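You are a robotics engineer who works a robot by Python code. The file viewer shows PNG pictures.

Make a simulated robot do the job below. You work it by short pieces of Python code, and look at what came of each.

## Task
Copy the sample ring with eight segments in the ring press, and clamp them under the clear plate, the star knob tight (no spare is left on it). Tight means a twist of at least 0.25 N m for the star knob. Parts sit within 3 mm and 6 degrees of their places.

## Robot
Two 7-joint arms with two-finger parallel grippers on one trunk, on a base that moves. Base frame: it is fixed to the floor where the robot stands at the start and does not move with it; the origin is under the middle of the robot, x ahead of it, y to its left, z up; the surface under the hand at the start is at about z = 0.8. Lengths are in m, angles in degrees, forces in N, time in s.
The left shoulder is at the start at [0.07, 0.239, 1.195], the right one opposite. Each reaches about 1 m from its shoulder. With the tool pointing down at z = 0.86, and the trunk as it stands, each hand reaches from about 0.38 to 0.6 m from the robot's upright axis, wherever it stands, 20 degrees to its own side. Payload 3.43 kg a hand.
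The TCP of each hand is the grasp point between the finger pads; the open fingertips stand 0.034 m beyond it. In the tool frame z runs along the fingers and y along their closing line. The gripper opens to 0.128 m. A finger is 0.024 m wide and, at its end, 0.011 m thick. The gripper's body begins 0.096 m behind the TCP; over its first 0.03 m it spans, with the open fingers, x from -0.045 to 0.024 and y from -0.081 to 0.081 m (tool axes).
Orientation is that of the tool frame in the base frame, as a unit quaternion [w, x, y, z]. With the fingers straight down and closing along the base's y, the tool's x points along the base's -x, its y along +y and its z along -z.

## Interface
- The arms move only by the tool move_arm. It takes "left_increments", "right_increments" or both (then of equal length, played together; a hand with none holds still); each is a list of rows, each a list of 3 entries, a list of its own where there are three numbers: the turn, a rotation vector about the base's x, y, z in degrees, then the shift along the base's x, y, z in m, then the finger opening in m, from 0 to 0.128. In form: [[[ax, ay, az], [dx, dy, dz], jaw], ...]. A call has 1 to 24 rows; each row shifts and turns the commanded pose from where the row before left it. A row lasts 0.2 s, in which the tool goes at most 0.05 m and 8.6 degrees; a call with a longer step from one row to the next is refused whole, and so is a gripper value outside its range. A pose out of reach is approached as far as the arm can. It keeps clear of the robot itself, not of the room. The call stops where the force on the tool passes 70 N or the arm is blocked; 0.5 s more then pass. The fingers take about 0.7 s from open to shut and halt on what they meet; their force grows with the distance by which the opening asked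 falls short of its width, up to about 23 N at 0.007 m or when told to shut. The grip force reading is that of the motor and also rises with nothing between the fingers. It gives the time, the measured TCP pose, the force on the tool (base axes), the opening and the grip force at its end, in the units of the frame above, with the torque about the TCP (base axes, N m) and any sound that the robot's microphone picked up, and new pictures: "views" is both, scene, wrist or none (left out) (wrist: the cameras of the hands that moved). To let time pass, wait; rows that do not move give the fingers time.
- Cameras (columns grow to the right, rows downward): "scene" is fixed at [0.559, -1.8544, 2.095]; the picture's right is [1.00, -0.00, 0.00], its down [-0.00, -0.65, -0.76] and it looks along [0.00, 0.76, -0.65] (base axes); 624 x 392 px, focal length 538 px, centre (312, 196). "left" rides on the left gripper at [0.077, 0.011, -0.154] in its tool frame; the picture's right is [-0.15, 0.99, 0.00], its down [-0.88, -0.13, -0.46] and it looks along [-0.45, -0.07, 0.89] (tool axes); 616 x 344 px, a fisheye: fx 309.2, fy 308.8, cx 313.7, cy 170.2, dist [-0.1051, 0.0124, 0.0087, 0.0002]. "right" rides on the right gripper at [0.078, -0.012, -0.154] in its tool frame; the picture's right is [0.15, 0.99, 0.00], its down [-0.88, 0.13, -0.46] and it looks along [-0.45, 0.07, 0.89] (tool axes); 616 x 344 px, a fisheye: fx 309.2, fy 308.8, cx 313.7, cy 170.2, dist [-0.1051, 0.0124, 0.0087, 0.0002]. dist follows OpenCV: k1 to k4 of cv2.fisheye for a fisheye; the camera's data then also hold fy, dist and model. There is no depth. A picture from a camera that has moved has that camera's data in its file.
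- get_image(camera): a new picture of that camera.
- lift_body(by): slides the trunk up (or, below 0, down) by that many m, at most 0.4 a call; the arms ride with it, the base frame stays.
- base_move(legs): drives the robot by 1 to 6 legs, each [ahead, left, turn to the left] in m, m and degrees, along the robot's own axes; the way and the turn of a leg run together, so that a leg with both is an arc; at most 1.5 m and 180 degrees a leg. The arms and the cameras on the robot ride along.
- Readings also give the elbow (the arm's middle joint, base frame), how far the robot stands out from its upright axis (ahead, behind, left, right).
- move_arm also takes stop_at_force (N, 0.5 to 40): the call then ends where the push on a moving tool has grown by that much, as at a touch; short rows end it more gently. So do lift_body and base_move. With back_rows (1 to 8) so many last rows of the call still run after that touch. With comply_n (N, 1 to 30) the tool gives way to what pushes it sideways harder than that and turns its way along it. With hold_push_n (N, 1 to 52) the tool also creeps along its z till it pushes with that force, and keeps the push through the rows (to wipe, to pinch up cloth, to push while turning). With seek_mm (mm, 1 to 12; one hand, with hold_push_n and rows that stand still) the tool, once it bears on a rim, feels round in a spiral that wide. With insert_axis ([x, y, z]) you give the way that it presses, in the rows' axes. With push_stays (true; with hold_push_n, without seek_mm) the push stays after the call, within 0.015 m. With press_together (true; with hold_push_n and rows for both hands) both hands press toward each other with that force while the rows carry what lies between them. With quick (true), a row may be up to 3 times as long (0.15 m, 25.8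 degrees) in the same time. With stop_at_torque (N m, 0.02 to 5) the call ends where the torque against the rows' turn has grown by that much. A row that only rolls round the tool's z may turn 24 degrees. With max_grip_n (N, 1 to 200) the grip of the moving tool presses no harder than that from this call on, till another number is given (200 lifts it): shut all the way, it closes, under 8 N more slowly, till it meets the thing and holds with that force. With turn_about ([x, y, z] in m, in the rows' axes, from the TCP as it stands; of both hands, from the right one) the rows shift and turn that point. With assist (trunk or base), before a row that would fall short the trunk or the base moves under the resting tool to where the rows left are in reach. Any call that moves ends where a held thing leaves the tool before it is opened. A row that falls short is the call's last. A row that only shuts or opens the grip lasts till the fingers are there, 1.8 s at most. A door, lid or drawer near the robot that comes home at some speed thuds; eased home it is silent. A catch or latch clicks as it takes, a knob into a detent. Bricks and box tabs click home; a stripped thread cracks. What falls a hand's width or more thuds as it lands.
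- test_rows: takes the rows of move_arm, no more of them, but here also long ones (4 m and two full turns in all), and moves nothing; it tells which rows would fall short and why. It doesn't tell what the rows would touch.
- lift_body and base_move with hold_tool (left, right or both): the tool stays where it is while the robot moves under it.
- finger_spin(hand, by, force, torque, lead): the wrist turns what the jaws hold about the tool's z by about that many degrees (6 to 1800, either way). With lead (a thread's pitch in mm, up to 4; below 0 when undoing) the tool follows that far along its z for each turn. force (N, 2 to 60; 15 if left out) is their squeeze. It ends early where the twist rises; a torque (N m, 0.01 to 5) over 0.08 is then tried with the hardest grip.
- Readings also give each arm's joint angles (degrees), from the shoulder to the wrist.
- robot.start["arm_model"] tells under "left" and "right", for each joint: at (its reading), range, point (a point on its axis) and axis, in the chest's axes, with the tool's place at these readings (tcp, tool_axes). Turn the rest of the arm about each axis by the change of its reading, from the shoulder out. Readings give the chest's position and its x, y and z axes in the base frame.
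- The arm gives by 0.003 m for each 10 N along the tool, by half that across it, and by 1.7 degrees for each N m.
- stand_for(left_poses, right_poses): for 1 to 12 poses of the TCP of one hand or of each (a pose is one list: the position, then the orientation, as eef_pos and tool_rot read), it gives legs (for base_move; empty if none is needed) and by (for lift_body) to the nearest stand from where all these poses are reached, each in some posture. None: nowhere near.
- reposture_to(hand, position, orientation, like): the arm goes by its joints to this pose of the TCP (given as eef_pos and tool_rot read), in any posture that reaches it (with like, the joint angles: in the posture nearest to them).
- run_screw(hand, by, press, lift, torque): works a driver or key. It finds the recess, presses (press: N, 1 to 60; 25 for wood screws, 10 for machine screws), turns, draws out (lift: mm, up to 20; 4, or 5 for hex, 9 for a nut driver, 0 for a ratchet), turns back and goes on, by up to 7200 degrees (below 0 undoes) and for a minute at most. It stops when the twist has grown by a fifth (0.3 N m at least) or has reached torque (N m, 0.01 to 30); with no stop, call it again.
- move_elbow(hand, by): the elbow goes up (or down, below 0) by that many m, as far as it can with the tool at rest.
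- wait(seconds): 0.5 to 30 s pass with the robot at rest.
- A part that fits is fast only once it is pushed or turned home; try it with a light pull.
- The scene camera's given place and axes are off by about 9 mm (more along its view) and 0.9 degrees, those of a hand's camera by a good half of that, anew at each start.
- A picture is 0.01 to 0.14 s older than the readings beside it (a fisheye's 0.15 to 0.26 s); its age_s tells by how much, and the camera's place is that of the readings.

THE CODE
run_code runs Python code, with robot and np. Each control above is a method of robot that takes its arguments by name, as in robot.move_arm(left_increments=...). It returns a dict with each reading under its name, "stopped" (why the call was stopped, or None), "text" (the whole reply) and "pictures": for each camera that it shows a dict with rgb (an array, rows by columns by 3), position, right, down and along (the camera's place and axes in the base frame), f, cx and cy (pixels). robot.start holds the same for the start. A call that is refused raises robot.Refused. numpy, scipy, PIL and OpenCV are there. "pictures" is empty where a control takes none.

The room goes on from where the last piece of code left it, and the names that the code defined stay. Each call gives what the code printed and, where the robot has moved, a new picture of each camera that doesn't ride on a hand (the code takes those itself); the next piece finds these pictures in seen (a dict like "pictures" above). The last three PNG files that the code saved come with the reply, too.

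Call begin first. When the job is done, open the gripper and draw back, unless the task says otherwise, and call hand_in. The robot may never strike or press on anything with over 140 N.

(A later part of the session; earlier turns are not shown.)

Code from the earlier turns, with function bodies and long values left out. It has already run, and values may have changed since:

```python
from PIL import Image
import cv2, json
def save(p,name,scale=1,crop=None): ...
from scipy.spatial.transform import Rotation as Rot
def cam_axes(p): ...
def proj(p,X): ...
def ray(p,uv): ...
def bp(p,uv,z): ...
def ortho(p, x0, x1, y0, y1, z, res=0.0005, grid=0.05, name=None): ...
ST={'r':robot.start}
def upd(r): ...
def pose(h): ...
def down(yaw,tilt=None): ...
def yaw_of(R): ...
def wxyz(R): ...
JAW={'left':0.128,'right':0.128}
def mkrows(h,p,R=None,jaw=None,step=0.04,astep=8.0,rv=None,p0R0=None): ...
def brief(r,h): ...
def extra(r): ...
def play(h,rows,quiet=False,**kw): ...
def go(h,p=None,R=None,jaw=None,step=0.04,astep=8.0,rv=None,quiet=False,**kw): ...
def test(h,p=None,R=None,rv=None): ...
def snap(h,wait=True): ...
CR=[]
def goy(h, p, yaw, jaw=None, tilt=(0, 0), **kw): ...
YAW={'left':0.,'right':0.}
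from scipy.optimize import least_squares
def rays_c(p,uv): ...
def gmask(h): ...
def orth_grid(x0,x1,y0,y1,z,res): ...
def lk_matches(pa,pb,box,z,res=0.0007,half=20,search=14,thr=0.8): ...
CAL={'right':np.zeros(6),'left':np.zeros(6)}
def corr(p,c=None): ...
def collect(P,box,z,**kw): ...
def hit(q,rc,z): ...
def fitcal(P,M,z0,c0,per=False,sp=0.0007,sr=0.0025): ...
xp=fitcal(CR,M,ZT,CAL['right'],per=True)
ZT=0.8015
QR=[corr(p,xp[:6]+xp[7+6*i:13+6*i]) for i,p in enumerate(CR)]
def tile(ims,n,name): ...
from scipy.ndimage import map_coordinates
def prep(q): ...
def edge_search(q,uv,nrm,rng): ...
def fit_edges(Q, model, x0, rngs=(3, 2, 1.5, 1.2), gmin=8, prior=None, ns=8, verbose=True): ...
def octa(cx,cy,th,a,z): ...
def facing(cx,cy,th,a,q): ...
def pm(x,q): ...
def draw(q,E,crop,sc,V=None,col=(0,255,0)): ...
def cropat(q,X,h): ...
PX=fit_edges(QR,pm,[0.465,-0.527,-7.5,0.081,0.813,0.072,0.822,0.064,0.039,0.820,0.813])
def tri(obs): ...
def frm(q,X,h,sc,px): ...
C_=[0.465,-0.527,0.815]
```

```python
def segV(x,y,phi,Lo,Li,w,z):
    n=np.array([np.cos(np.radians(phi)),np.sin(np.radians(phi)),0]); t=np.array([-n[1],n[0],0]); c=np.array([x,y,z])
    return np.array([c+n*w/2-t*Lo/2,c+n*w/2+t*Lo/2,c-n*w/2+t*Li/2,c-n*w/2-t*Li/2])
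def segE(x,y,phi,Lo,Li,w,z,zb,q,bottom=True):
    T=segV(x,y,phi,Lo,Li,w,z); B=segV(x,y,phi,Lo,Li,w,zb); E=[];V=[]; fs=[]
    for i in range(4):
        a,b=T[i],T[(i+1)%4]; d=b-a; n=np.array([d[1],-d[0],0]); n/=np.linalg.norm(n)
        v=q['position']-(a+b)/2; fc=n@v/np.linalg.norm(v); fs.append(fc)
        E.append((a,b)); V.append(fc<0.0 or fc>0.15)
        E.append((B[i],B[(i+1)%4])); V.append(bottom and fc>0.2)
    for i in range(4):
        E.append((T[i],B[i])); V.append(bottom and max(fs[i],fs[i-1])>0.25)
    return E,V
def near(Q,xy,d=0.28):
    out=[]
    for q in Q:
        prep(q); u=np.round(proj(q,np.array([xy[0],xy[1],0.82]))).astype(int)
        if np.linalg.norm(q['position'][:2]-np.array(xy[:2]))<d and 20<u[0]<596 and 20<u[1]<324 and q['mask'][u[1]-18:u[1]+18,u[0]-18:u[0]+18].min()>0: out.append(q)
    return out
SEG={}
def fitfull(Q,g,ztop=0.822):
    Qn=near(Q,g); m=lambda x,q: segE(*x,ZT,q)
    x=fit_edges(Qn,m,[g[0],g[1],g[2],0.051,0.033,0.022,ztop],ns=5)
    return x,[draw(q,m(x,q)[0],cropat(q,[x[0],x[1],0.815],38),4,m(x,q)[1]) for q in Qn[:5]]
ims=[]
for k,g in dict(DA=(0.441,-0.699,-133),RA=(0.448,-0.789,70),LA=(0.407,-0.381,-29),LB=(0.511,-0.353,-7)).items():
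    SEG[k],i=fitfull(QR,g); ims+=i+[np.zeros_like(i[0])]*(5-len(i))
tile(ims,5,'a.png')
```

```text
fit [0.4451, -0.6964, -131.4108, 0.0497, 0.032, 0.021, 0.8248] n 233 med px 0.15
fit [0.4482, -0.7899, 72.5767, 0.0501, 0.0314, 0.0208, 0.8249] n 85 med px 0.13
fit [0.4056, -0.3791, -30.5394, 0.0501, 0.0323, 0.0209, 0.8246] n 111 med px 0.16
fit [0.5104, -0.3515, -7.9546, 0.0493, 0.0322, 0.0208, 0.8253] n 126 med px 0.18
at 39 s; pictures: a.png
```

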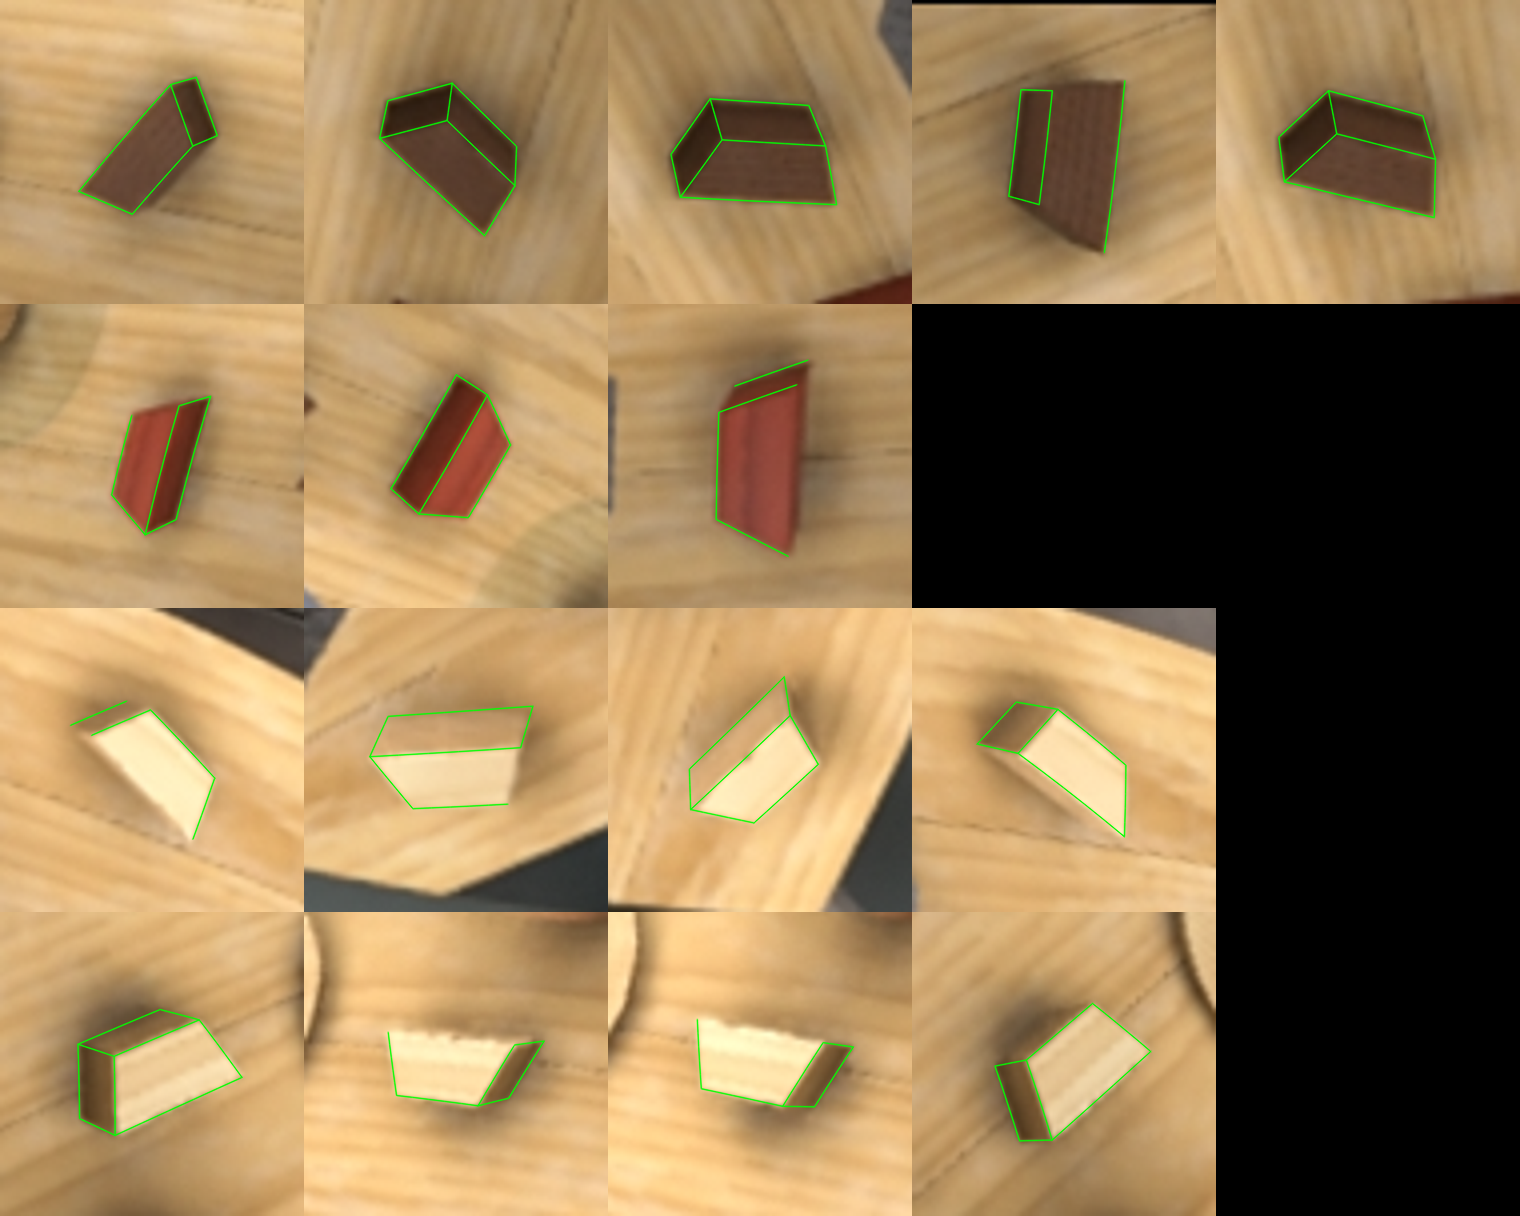

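```python
DIM=(0.0498,0.0322,0.021)
def tipsE(q,w,zt=0.034):
    # finger tip edges from the camera's own pose (nominal mount)
    E=[]
    for s in (-1,1):
        c=[np.array([a,s*(w/2+b),zt]) for a,b in ((-.012,0),(.012,0),(.012,.011),(-.012,.011))]
        for i in range(4): E.append((c[i],c[(i+1)%4]))
        for i in (0,1): E.append((c[i],c[i]-np.array([0,0,0.03])))
    return E
def toolcam(h,P):
    # mean nominal camera pose in the tool frame, then corrected
    pos=np.mean([p['R'].as_matrix().T@(p['position']-p['tcp']) for p in P],0)
    A=Rot.from_matrix([p['R'].as_matrix().T@cam_axes(p).T for p in P]).mean().as_matrix()
    q=dict(P[-1]); q['position']=pos; q['right'],q['down'],q['along']=A.T
    return q
TC0={'right':toolcam('right',CR)}
print(TC0['right']['position'],corr(TC0['right'])['position'])
def tq(p):
    q=corr(TC0[p['hand']]); q['rgb']=p['rgb']; q.pop('lab',None); return q
s=SEG['DA']
goy('right',[s[0],s[1],0.90],s[2]+90,jaw=0.04)
a=snap('right'); 
q=tq(a); w=ST['r']['right_grip_width']
Image.fromarray(draw(q,tipsE(q,w),(220,60,420,260),5)).save('a.png')
q=tq(CR[0]); Image.fromarray(draw(q,tipsE(q,0.128),(170,80,470,220),5)).save('b.png')
```

```text
[ 0.07783399 -0.01192565 -0.15317062] [ 0.07349223 -0.01631767 -0.15161117]
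   >> right joints allow a turn about the tool's z of: [310.0, -30.0]
t=39.9 right p=[0.4416, -0.6966, 0.896] yaw=-41.2 tilt=[-0.1, 0.1] F=[-0.3, -0.2, 0.7] M=[0.0, -0.03, -0.03] w=0.0404 gf=0.0 j=[37.2, 89.2, -45.3, 90.0, -90.6, 81.8, -138.2] stop=None
at 40 s; pictures: scene, a.png, b.png
```

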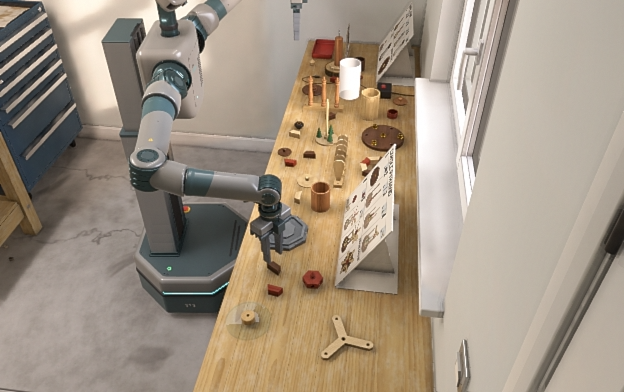

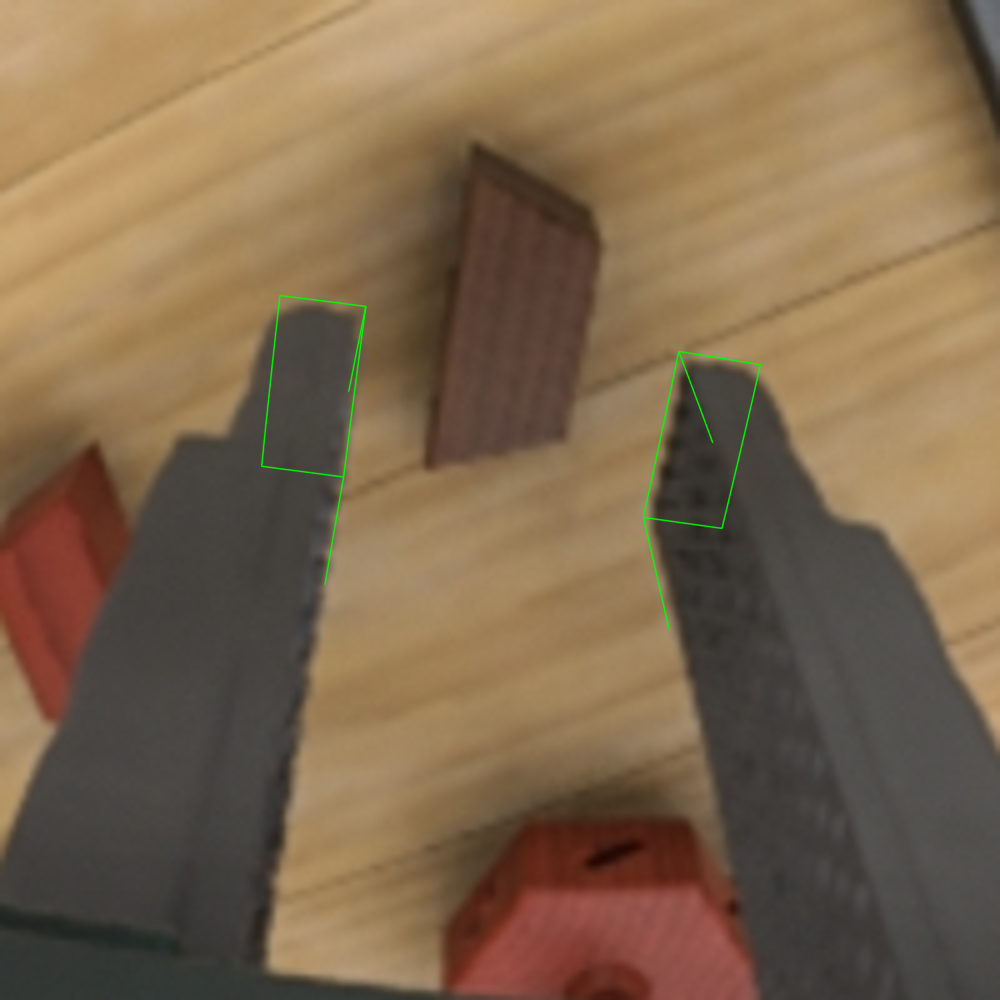

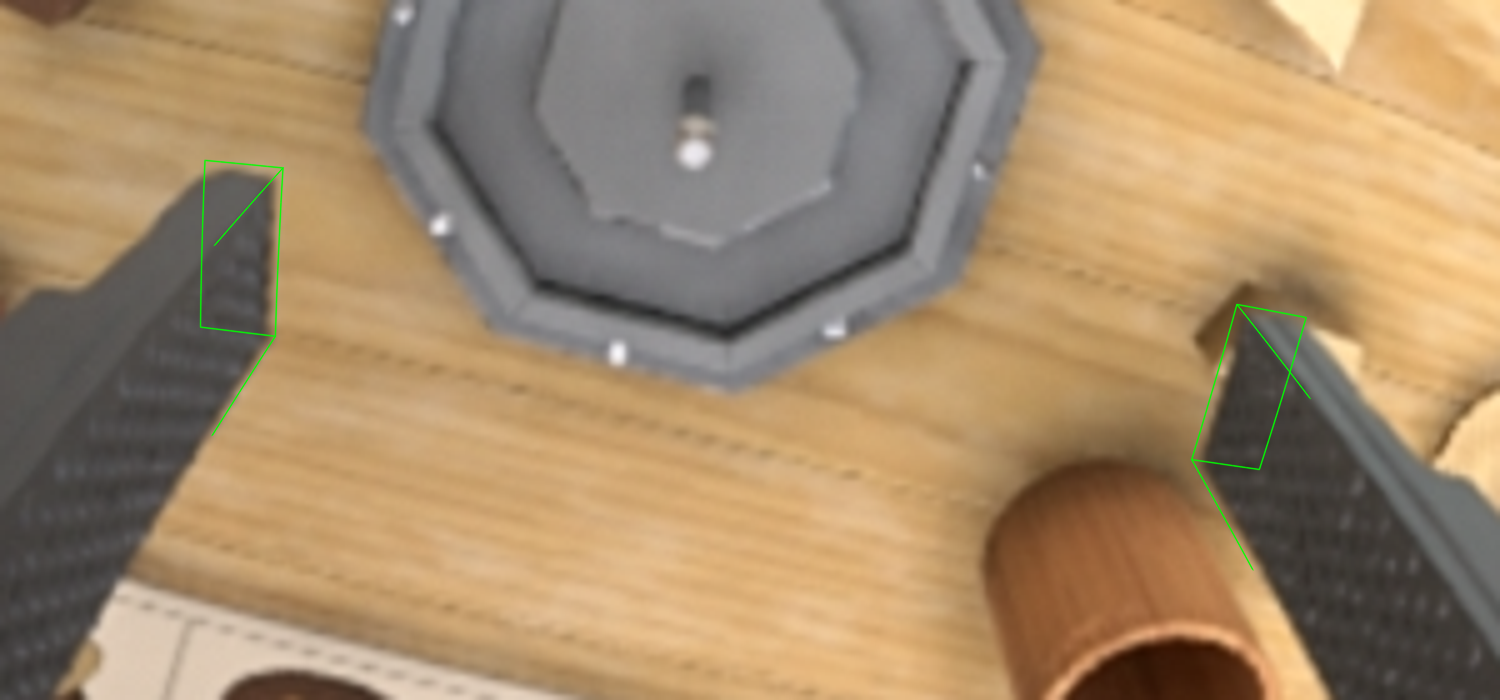

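```python
def fmask(p):
    h=p['hand']; q=corr(TC0[h]); w=p.get('w',0.128)
    m=np.full((344,616),255,np.uint8)
    body=np.array([(0,540),(150,490),(170,430),(240,440),(640,505),(905,520),(1080,505),(1110,600),(1232,600),(1232,688),(0,688)])/2 if h=='right' else np.array([(0,688),(150,640),(175,540),(365,560),(640,555),(960,490),(1080,440),(1130,440),(1175,540),(1232,600),(1232,688)])/2
    cv2.fillPoly(m,[body.astype(np.int32)],0)
    for s in (-1,1):
        for (z0,t0,x0),(z1,t1,x1) in (((0.034,0.0115,0.0125),(0.005,0.015,0.0135)),((0.005,0.021,0.0135),(-0.096,0.03,0.016))):
            X=np.array([[a*xx,s*(w/2+b*t),z] for z,t,xx in ((z0,t0,x0),(z1,t1,x1)) for a in (-1,1) for b in (0,1)])
            cv2.fillConvexPoly(m,cv2.convexHull(np.round(proj(q,X)).astype(np.int32)),0)
    m=cv2.erode(m,np.ones((5,5),np.uint8))
    yy,xx=np.mgrid[:344,:616]; m[np.hypot(xx-313.7,yy-170.2)>290]=0
    return m
def prep(q):
    if 'lab' not in q:
        q['lab']=cv2.GaussianBlur(q['rgb'].astype(np.float32),(0,0),0.5); q['mask']=fmask(q) if 'w' in q else gmask(q['hand'])
    return q
def look(h):
    p=snap(h); p['w']=ST['r'][h+'_grip_width']
    q=corr(p); t=corr(TC0[h])
    Rm=cam_axes(q).T@cam_axes(t); q['Rc']=Rot.from_matrix(Rm); q['tc']=q['position']-Rm@t['position']
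    return prep(q)
def fitseg(q,g,ztop=0.825,zb=None,bottom=True,show=None,rngs=(5,3,2,1.5,1.2),verbose=True):
    zb=ZT if zb is None else zb
    Q=q if isinstance(q,list) else [q]
    m=lambda x,q: segE(x[0],x[1],x[2],*DIM,ztop,zb,q,bottom)
    x=fit_edges(Q,m,list(g[:3]),rngs=rngs,ns=8,verbose=verbose)
    if show: tile([draw(q,m(x,q)[0],cropat(q,[x[0],x[1],ztop],70),5,m(x,q)[1]) for q in Q[:2]],len(Q[:2]),show)
    return x
def nudge(h,d,dyaw=0,jaw=None,rv=None,still=0,**kw):
    rv=np.array([0,0,dyaw],float) if rv is None else np.array(rv,float); d=np.array(d,float)
    step=kw.pop('step',0.02)
    n=int(max(1,np.ceil(np.linalg.norm(d)/step),np.ceil(np.linalg.norm(rv)/8)))
    j=JAW[h] if jaw is None else jaw
    r=play(h,[[(rv/n).tolist(),(d/n).tolist(),float(j)]]*n+[[[0,0,0],[0,0,0],float(j)]]*still,**kw); YAW[h]+=rv[2]; return r
def wrap(a): return (a+180)%360-180
print(pose('right')[0])
q=look('right'); x=fitseg(q,SEG['DA'],show='a.png'); print(q['tc'],q['tcp'],yaw_of(q['Rc']))
d=np.array([x[0],x[1],0.872])-q['tc']; dy=wrap(x[2]+90-yaw_of(q['Rc'])); print(d,dy)
nudge('right',d,dy)
q=look('right'); x=fitseg(q,SEG['DA'],show='b.png'); print(q['tc'],q['tcp'],yaw_of(q['Rc']))
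```

```text
[ 0.4419 -0.6965  0.896 ]
fit [0.4451, -0.6953, -132.0695] n 22 med px 0.12
[ 0.44216799 -0.69613672  0.89657927] [ 0.4419 -0.6966  0.896 ] -41.20234092040245
[ 0.00289724  0.00085117 -0.02457927] -0.8671580280405351
   >> right joints allow a turn about the tool's z of: [300.0, -30.0]
t=41.8 right p=[0.4453, -0.696, 0.8714] yaw=-42.3 tilt=[-0.3, -0.0] F=[0.2, 0.2, -0.1] M=[0.01, 0.04, -0.01] w=0.0404 gf=0.0 j=[35.8, 87.7, -46.3, 89.0, -91.6, 79.5, -137.1] stop=None
fit [0.4455, -0.6962, -131.3067] n 27 med px 0.07
[ 0.44536651 -0.69547747  0.87282208] [ 0.4454 -0.6958  0.8713] -42.23609122601009
at 42 s; pictures: scene, a.png, b.png
```

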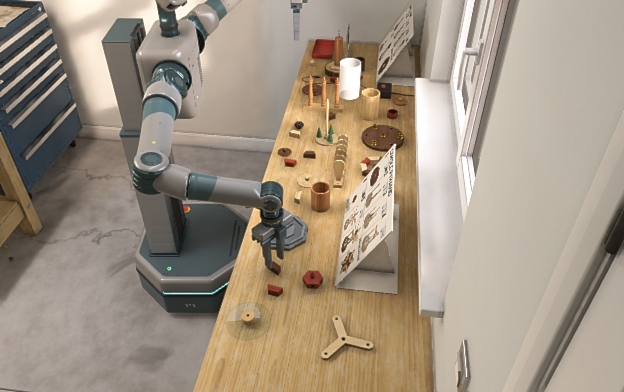

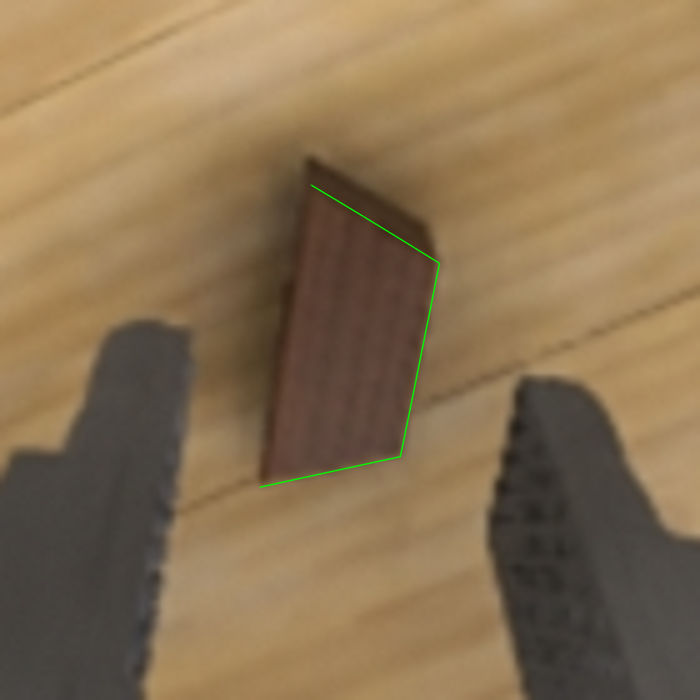

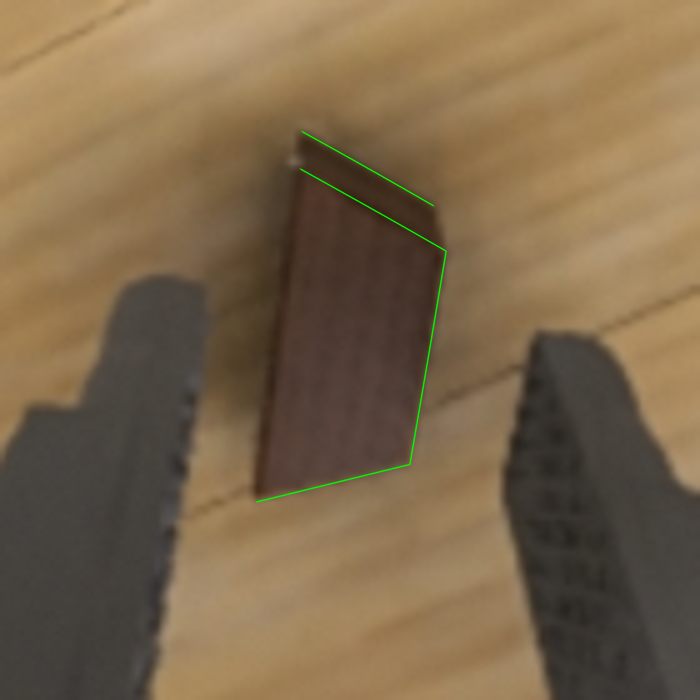

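```python
def segE(x,y,phi,Lo,Li,w,z,zb,q,bottom=True):
    T=segV(x,y,phi,Lo,Li,w,z); B=segV(x,y,phi,Lo,Li,w,zb); E=[];V=[]; fs=[]
    for i in range(4):
        a,b=T[i],T[(i+1)%4]; d=b-a; n=np.array([d[1],-d[0],0]); n/=np.linalg.norm(n)
        v=q['position']-(a+b)/2; fc=n@v/np.linalg.norm(v); fs.append(fc)
        E.append((a,b)); V.append(fc<0.02 or fc>0.13)
        E.append((B[i],B[(i+1)%4])); V.append(bottom and fc>0.02)
    for i in range(4):
        E.append((T[i],B[i])); V.append(bottom and max(fs[i],fs[i-1])>0.25)
    return E,V
ZG=0.847
d=np.array([x[0],x[1],ZG])-(q['tc']+q['tcp'])/2; d[:2]=x[:2]-q['tc'][:2]
nudge('right',d,wrap(x[2]+90-yaw_of(q['Rc'])),stop_at_force=8)
q0=look('right'); x0=fitseg(q0,x,show='a.png'); print(q0['tc'],q0['tcp'],yaw_of(q0['Rc']))
nudge('right',[0,0,0],jaw=0.0)
q1=look('right'); print(q1['tc'],q1['tcp'],yaw_of(q1['Rc']),q1['w'])
nudge('right',[0,0,0.06])
q2=look('right'); print(q2['tc'],q2['tcp'],yaw_of(q2['Rc']),q2['w'])
save(q1,'b.png',5,(230,50,400,220)); save(q2,'c.png',5,(230,50,400,220))
```

```text
>> right joints allow a turn about the tool's z of: [310.0, -30.0]
t=43.8 right p=[0.4464, -0.6975, 0.8483] yaw=-41.3 tilt=[-0.3, -0.2] F=[1.0, 0.5, 0.4] M=[0.0, -0.01, 0.0] w=0.0404 gf=0.0 j=[34.3, 86.6, -47.3, 88.1, -92.8, 77.1, -138.0] stop=None
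fit [0.4446, -0.696, -130.9935] n 25 med px 0.14
[ 0.44583118 -0.69631691  0.84727621] [ 0.4463 -0.6974  0.8481] -41.28281017312386
   >> right joints allow a turn about the tool's z of: [310.0, -30.0]
t=44.9 right p=[0.4459, -0.6979, 0.8484] yaw=-41.3 tilt=[0.2, -0.2] F=[-0.1, 0.6, -0.4] M=[0.02, -0.06, 0.0] w=0.0205 gf=23.2 j=[34.0, 86.9, -47.4, 88.3, -92.5, 76.3, -138.1] stop=None
[ 0.44631714 -0.69593908  0.84752613] [ 0.4453 -0.6968  0.8492] -41.25429671649411 0.0205
   >> right joints allow a turn about the tool's z of: [310.0, -30.0]
t=46.6 right p=[0.4443, -0.6972, 0.9075] yaw=-41.2 tilt=[0.1, -0.1] F=[0.0, 0.2, 0.1] M=[0.02, 0.0, -0.02] w=0.0205 gf=23.2 j=[37.6, 89.1, -43.8, 90.3, -91.0, 83.6, -137.8] stop=None
[ 0.44524064 -0.69584543  0.90882245] [ 0.4444 -0.6972  0.9074] -41.255847017441624 0.0205
at 47 s; pictures: scene, a.png, b.png, c.png
```

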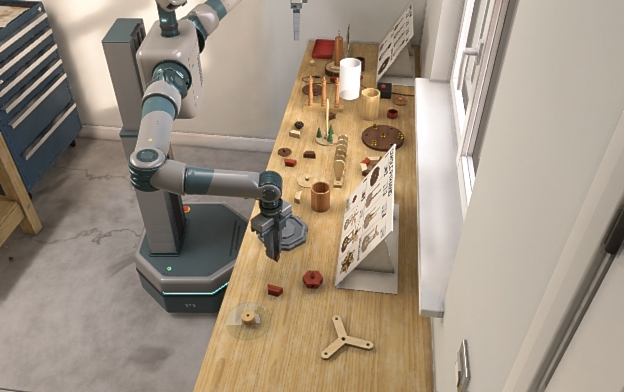

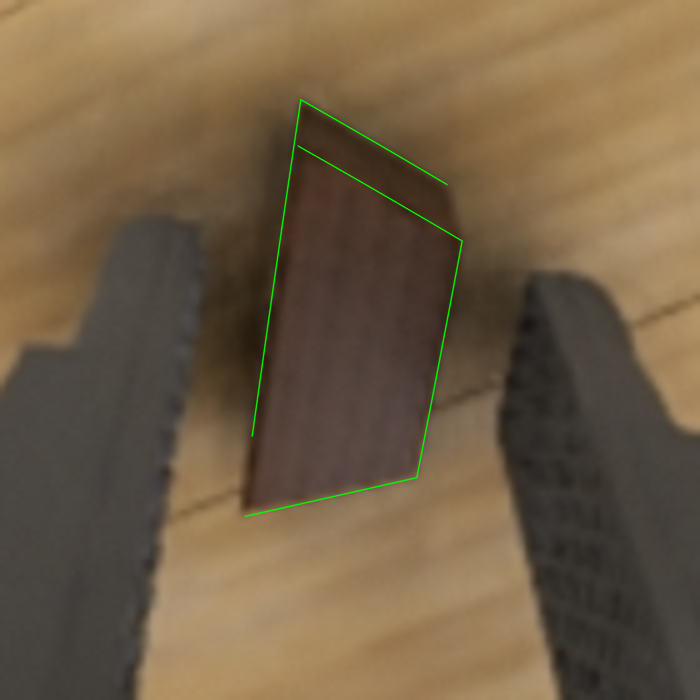

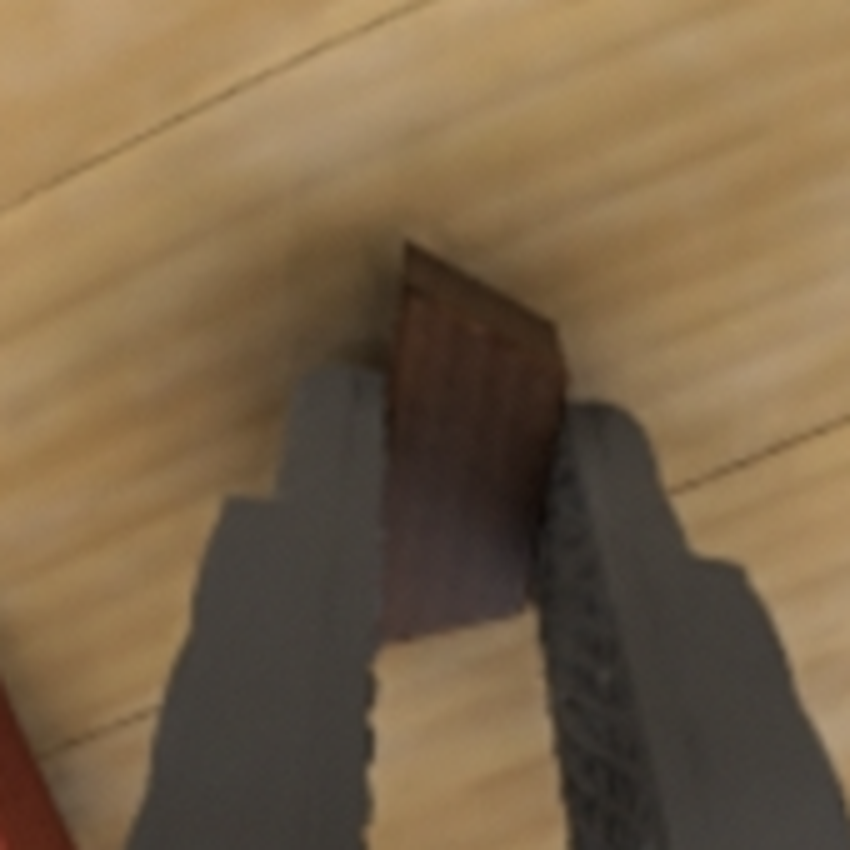

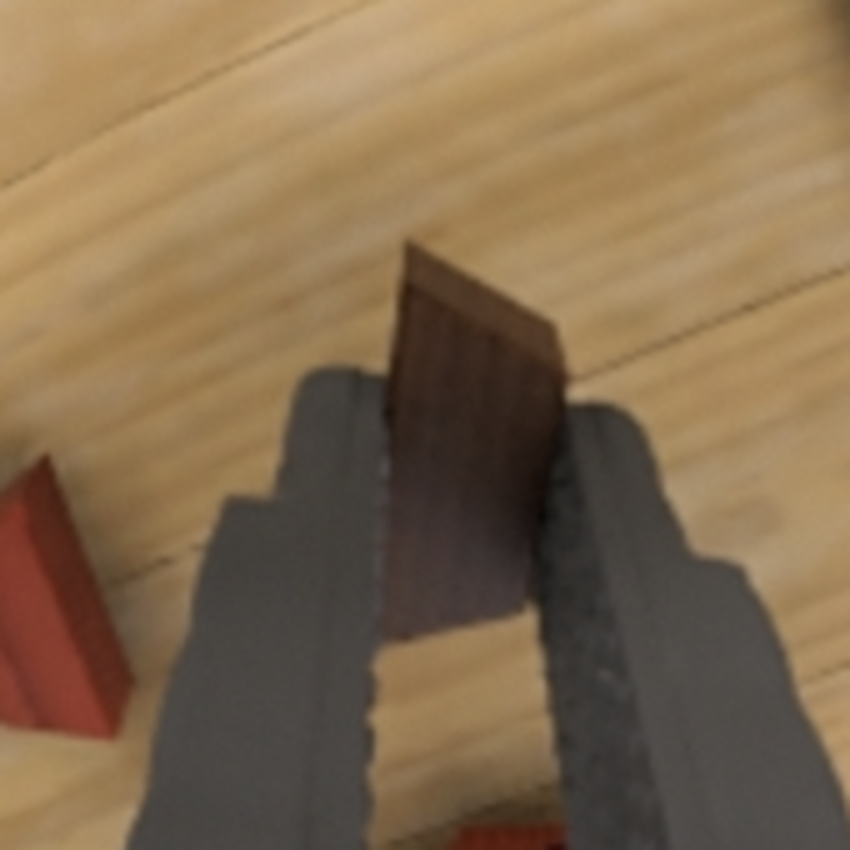

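```python
ZF=0.815; HS=0.0238
PRESS=np.array([0.4648,-0.5272,-7.5])
PLACED={}
def inhand(q,g,show=None):
    x=fitseg(q,g,show=show,rngs=(3,2,1.5,1.2))
    o=q['Rc'].inv().apply(np.array([x[0],x[1],ZT])-q['tc'])
    rel=wrap(x[2]-yaw_of(q['Rc'])); print('in hand mm',np.round(o*1000,1),'rel',round(rel,1))
    return dict(o=o,rel=90*np.sign(rel),relm=rel)
def hullmask(q,X,grow=3):
    m=np.zeros((344,616),np.uint8); cv2.fillConvexPoly(m,cv2.convexHull(np.round(proj(q,X)).astype(np.int32)),255)
    return cv2.dilate(m,np.ones((2*grow+1,2*grow+1),np.uint8))>0
def slot(k,r=0.0505,P=None):
    P=PRESS if P is None else P
    a=P[2]+45*k; return np.array([P[0]+r*np.cos(np.radians(a)),P[1]+r*np.sin(np.radians(a)),a])
def heldV(q,H):
    c=q['tc']+q['Rc'].apply(H['o']); ph=yaw_of(q['Rc'])+H['rel']
    return np.r_[segV(c[0],c[1],ph,*DIM,c[2]),segV(c[0],c[1],ph,*DIM,c[2]+HS)]
def pm2(x,q):
    cx,cy,th,dz=x; E=[];V=[]
    for a,z,sg in ((PX[3],PX[4],1),(PX[5],PX[6],1),(PX[7],PX[6],-1),(PX[8],PX[9],1)):
        E+=octa(cx,cy,th,a,z+dz); fc=facing(cx,cy,th,a,q)*sg
        V+=list((fc<0.005)|(fc>0.07))
    return E,V
def fitpress(q,H=None,show=None,g=None,rngs=(4,2.5,1.5,1.2)):
    q=dict(q); m=q['mask'].copy(); g=PRESS if g is None else g
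    if H is not None: m[hullmask(q,heldV(q,H))]=0
    for k in PLACED:
        s=slot(k,P=g); m[hullmask(q,np.r_[segV(*s,*DIM,ZF),segV(*s,*DIM,ZF+HS)],2)]=0
    m[hullmask(q,np.array([[g[0],g[1],0.823],[g[0],g[1],0.882],[g[0]+0.001,g[1],0.882]]),8)]=0
    q['mask']=m
    x=fit_edges([q],pm2,[*g,0],rngs=rngs,gmin=6,prior=lambda x:np.array([x[3]/0.002]))
    if show:
        E,V=pm2(x,q)
        Image.fromarray(draw(q,E,cropat(q,[x[0],x[1],0.82],125),4,V)).save(show)
    return x
def servo(h,H,k,r,zb,show=None,tang=0.0,move=True,**kw):
    q=look(h); x=fitpress(q,H,show); s=slot(k,r,x)
    t=np.array([-np.sin(np.radians(s[2])),np.cos(np.radians(s[2]))])
    dy=wrap(s[2]-H['rel']-yaw_of(q['Rc']))
    c=q['tc']+(Rot.from_euler('z',dy,degrees=True)*q['Rc']).apply(H['o'])
    d=np.r_[s[:2]+tang*t-c[:2],zb+x[3]*0.5-c[2]]
    print('servo d mm',np.round(d*1000,1),'dyaw',round(dy,2),'tilt',np.round(np.degrees(q['Rc'].as_matrix()[:2,2]),2))
    if move: nudge(h,d,dy,**kw)
    return q,x,d
H=inhand(q1,x0,'a.png')
k=5; s=slot(k,0.0508)
goy('right',[0.445,-0.696,0.93],YAW['right'])
goy('right',[s[0],s[1],0.93],wrap(s[2]-H['rel']))
servo('right',H,k,0.0508,0.828,'b.png')
servo('right',H,k,0.0508,0.8255,'c.png');
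```

```text
fit [0.4453, -0.6954, -130.3899] n 15 med px 0.05
in hand mm [ 1.4 -0.2 46. ] rel -89.1
   >> right joints allow a turn about the tool's z of: [310.0, -30.0]
t=47.8 right p=[0.4457, -0.6944, 0.9297] yaw=-41.2 tilt=[0.0, -0.3] F=[0.1, 0.3, -0.4] M=[-0.03, 0.02, -0.01] w=0.0205 gf=23.1 j=[39.1, 89.4, -42.2, 90.8, -90.8, 86.8, -137.6] stop=None
   >> right joints allow a turn about the tool's z of: [270.0, -60.0]
t=49.4 right p=[0.4251, -0.559, 0.9335] yaw=-52.4 tilt=[0.2, 0.3] F=[-0.2, 0.8, 0.1] M=[-0.01, 0.03, -0.04] w=0.0205 gf=22.8 j=[37.9, 90.5, -41.7, 114.6, -91.1, 85.9, -103.3] stop=None
fit [0.4649, -0.5262, -7.7352, -0.001] n 105 med px 0.17
servo d mm [  2.3  -0.5 -59. ] dyaw -0.3 tilt [0.05 0.45]
   >> right joints allow a turn about the tool's z of: [270.0, -70.0]
t=51.1 right p=[0.428, -0.5582, 0.875] yaw=-53.0 tilt=[0.1, 0.1] F=[-0.6, -0.2, 0.4] M=[-0.02, 0.01, -0.03] w=0.0205 gf=22.5 j=[33.6, 88.0, -45.2, 113.0, -96.1, 80.0, -102.3] stop=None
fit [0.4647, -0.528, -7.4616, -0.0003] n 99 med px 0.18
servo d mm [-0.8 -1.9 -2.6] dyaw 0.34 tilt [-0.11  0.1 ]
   >> right joints allow a turn about the tool's z of: [270.0, -60.0]
t=52.3 right p=[0.4264, -0.5603, 0.8716] yaw=-52.4 tilt=[-0.2, 0.4] F=[0.1, -0.7, -0.6] M=[0.02, 0.0, -0.03] w=0.0205 gf=22.5 j=[33.4, 88.0, -45.3, 112.5, -95.9, 79.6, -103.5] stop=None
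at 52 s; pictures: scene, a.png, b.png, c.png
```

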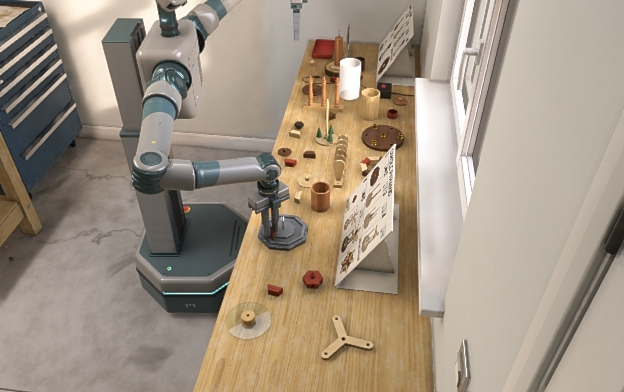

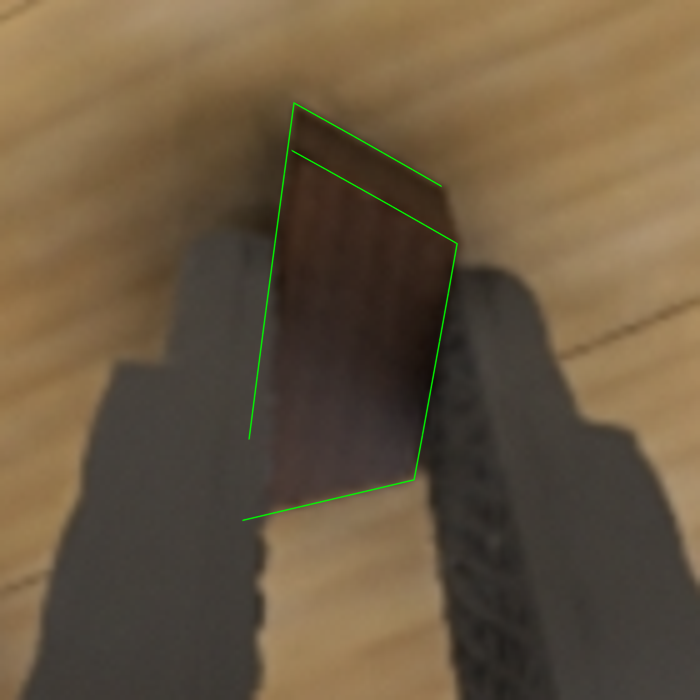

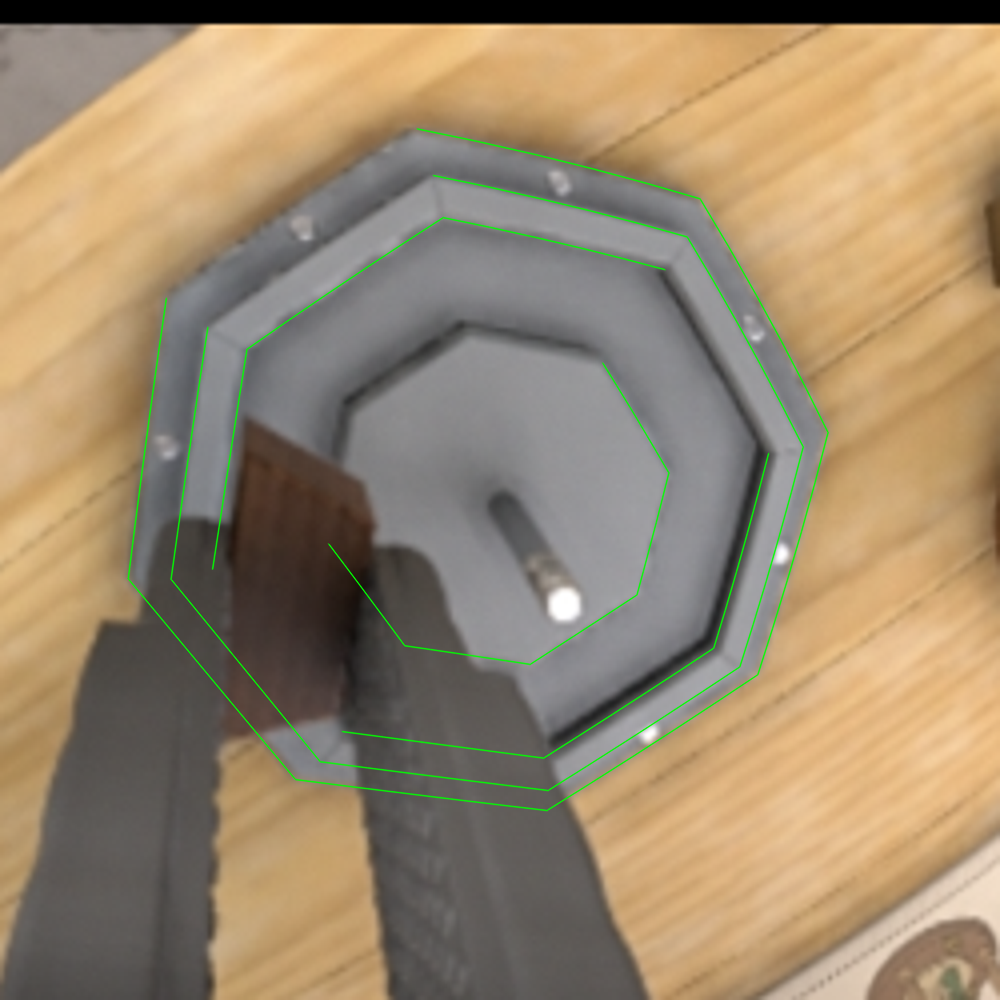

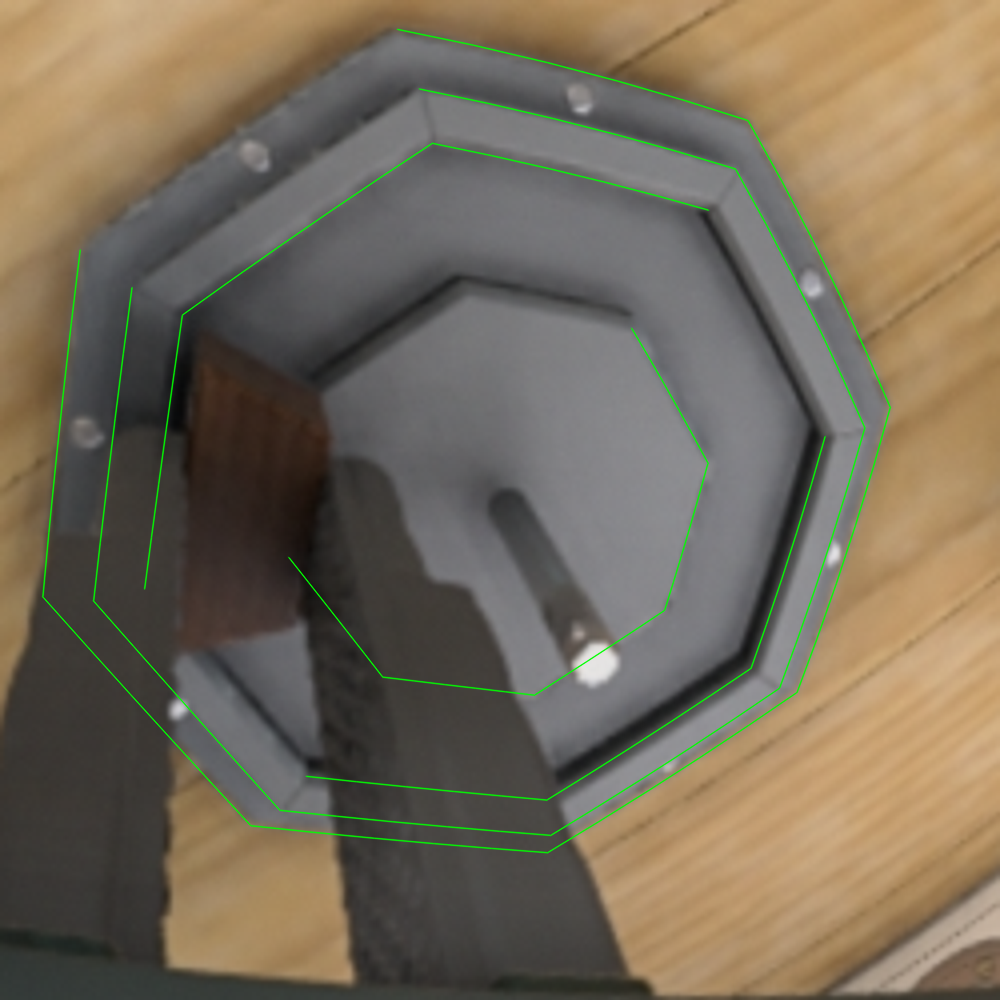

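```python
q,x,d=servo('right',H,5,0.0508,0.8255,move=False)
if np.linalg.norm(d[:2])>0.0004: nudge('right',[d[0],d[1],0])
r=nudge('right',[0,0,-0.014],step=0.001,stop_at_force=3)
q,x,d=servo('right',H,5,0.0508,ZF,'a.png',move=False)
print(ST['r']['right_ft_force'])
```

```text
fit [0.4653, -0.5286, -7.5681, -0.0013] n 102 med px 0.17
servo d mm [-1.   1.   0.6] dyaw -0.28 tilt [-0.15  0.26]
   >> right joints allow a turn about the tool's z of: [270.0, -60.0]
t=53.4 right p=[0.4252, -0.5601, 0.8721] yaw=-52.4 tilt=[-0.2, 0.4] F=[-0.5, 0.6, -0.4] M=[0.03, -0.01, 0.02] w=0.0205 gf=23.0 j=[33.3, 88.1, -45.4, 112.7, -96.0, 79.4, -103.3] stop=None
   >> right joints allow a turn about the tool's z of: [270.0, -60.0]
   >> stopped in row 11 (right hand): the force on the tool changed by as much as was asked; the commanded pose now lies on the row's line, as far along as the tool got
t=56.0 right p=[0.4265, -0.5599, 0.8629] yaw=-52.4 tilt=[-0.2, 0.4] F=[-0.2, -1.1, 0.6] M=[0.0, 0.06, 0.04] w=0.0205 gf=23.1 j=[32.8, 87.8, -45.7, 112.3, -96.5, 78.8, -103.4] stop=stopped in row 11 (right hand): the force on the tool changed by as much as was asked; the commanded pose now lies on the row's line, as far along as the tool got
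fit [0.4663, -0.5272, -7.6183, 0.0002] n 105 med px 0.18
servo d mm [-0.6  0.7 -3.9] dyaw -0.27 tilt [-0.14  0.22]
[-0.1, -0.5, 1.0]
at 56 s; pictures: scene, a.png
```

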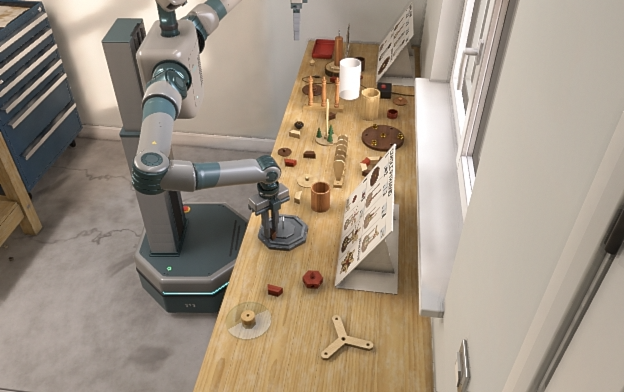

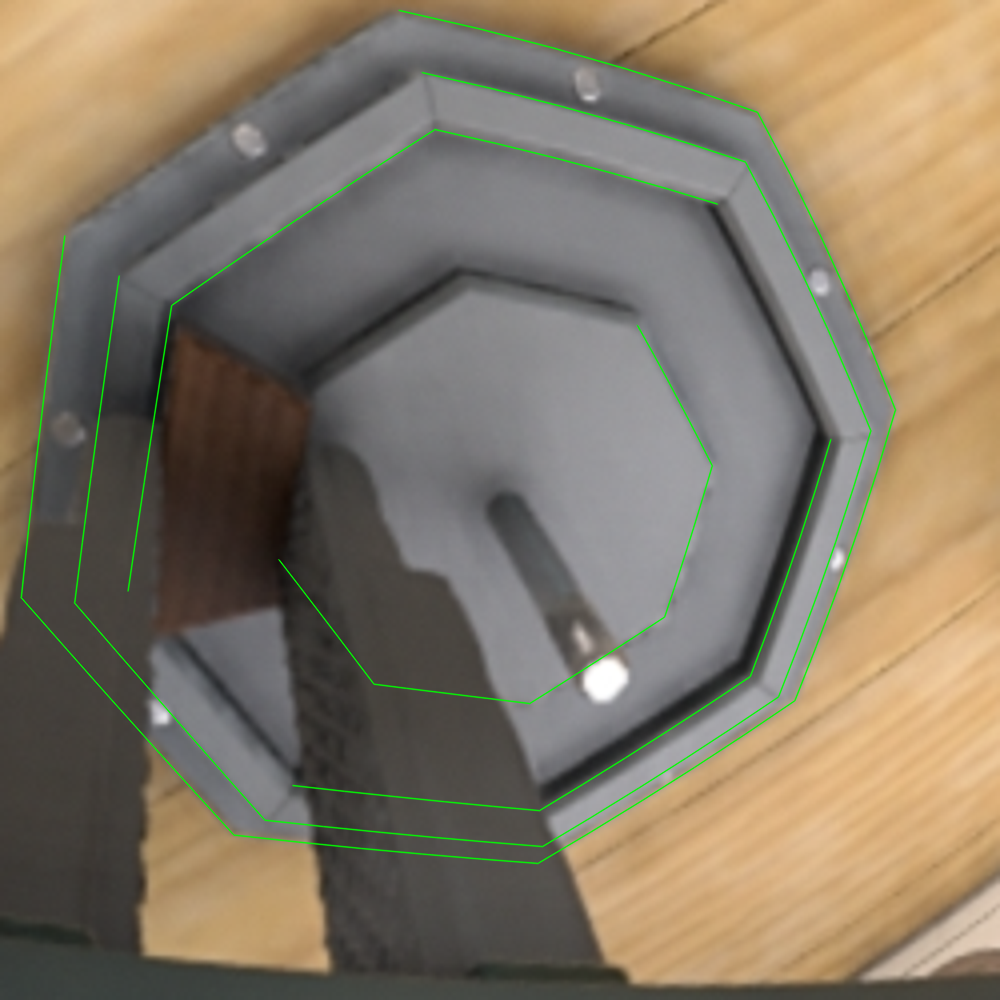

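```python
print(q['tc'],q['tcp'])
r=nudge('right',[0,0,-0.004],step=0.0005,stop_at_force=6)
qq,x,d=servo('right',H,5,0.0508,ZF,move=False); print(qq['tc'],qq['tcp'],ST['r']['right_ft_force'],ST['r']['right_moment'])
tile([np.array(Image.fromarray(p['rgb']).crop((270,80,370,200)).resize((500,600),Image.BICUBIC)) for p in (q2,q,qq)],3,'a.png')
```

```text
[ 0.42770289 -0.55994125  0.86507612] [ 0.4265 -0.5598  0.8629]
   >> right joints allow a turn about the tool's z of: [270.0, -60.0]
   >> stopped in row 7 (right hand): the force on the tool changed by as much as was asked; the commanded pose now lies on the row's line, as far along as the tool got
t=58.4 right p=[0.426, -0.5602, 0.8629] yaw=-52.3 tilt=[-0.2, 0.4] F=[-0.6, 0.6, 0.3] M=[0.05, 0.0, -0.02] w=0.0205 gf=22.8 j=[32.7, 87.9, -45.7, 112.2, -96.4, 78.6, -103.5] stop=stopped in row 7 (right hand): the force on the tool changed by as much as was asked; the commanded pose now lies on the row's line, as far along as the tool got
fit [0.4669, -0.5268, -7.4705, 0.0001] n 108 med px 0.13
servo d mm [ 0.1  1.1 -4. ] dyaw -0.13 tilt [-0.2   0.21]
[ 0.42774601 -0.55996157  0.86502549] [ 0.4265 -0.5599  0.8629] [-0.1, 0.1, 1.0] [0.02, 0.02, 0.01]
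at 59 s; pictures: scene, a.png
```

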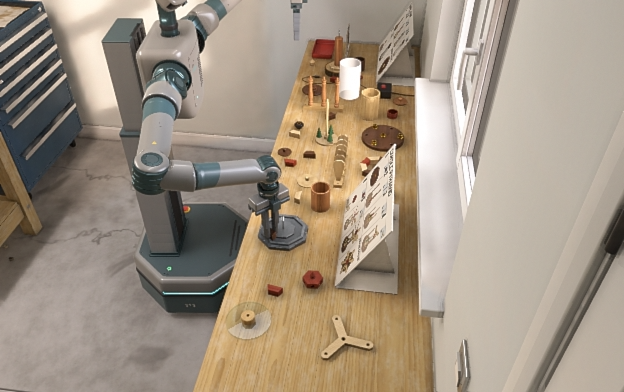

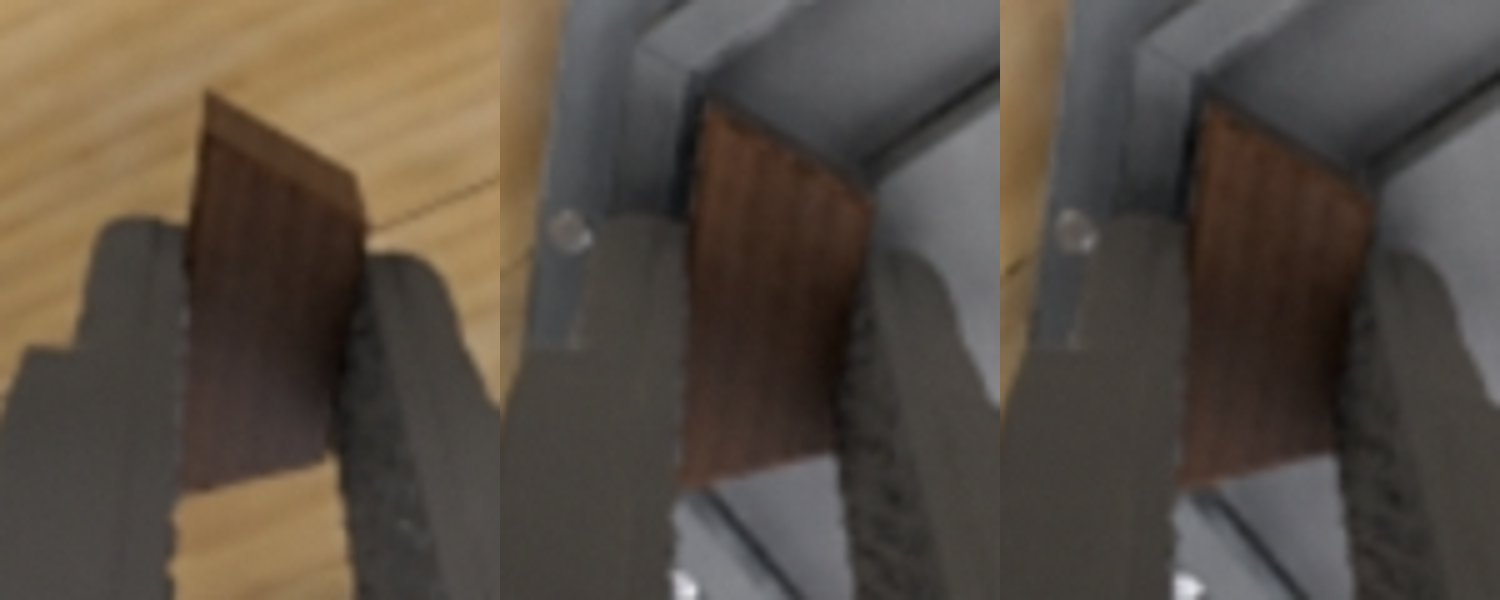

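```python
def heldE(x,q,H):
    # x: dx,dy,dz (tool), pitch about tool y (deg)
    sg=-np.sign(H['rel'])  # outward normal = -sg * tool y
    ny=-sg; Lo,Li,w=DIM
    T=np.array([[-Lo/2,ny*w/2,0],[Lo/2,ny*w/2,0],[Li/2,-ny*w/2,0],[-Li/2,-ny*w/2,0]]); B=T.copy(); T[:,2]=-HS
    Rp=Rot.from_euler('y',x[3],degrees=True)
    f=lambda P: q['tc']+q['Rc'].apply(Rp.apply(P)+H['o']+np.array(x[:3]))
    T=f(T);B=f(B)
    E=[(T[i],T[(i+1)%4]) for i in range(4)]+[(B[i],B[(i+1)%4]) for i in range(4)]
    return E,[False,True,True,True,False,True,False,False]
xs=fit_edges([qq],lambda x,q:heldE([x[0],0,x[1],x[2]],q,H),[0,-0.002,-6],rngs=(3,2,1.2),gmin=4)
E,V=heldE([xs[0],0,xs[1],xs[2]],qq,H)
for e in E[4:]: 
    d=e[0][:2]-x[:2]; an=np.radians(x[2]+45*np.arange(8)); print(np.round(e[0],4),'apothem',round((np.stack([np.cos(an),np.sin(an)],1)@d).max(),4))
E2=octa(x[0],x[1],x[2],PX[7],PX[6])+octa(x[0],x[1],x[2],PX[8],PX[9])
qb=dict(qq); qb['rgb']=(255*(qq['rgb']/255.)**0.6).astype(np.uint8)
Image.fromarray(draw(qb,E+E2,(260,70,380,220),8)).save('a.png'); save(qb,'b.png',8,(260,70,380,220))
```

```text
fit [-0.0001, -0.0011, -7.9559] n 21 med px 0.04
[ 0.4333 -0.5848  0.8234] apothem 0.062
[ 0.4032 -0.5457  0.8168] apothem 0.0621
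[ 0.4251 -0.5398  0.8179] apothem 0.041
[ 0.4446 -0.5651  0.8222] apothem 0.041
at 59 s; pictures: a.png, b.png
```

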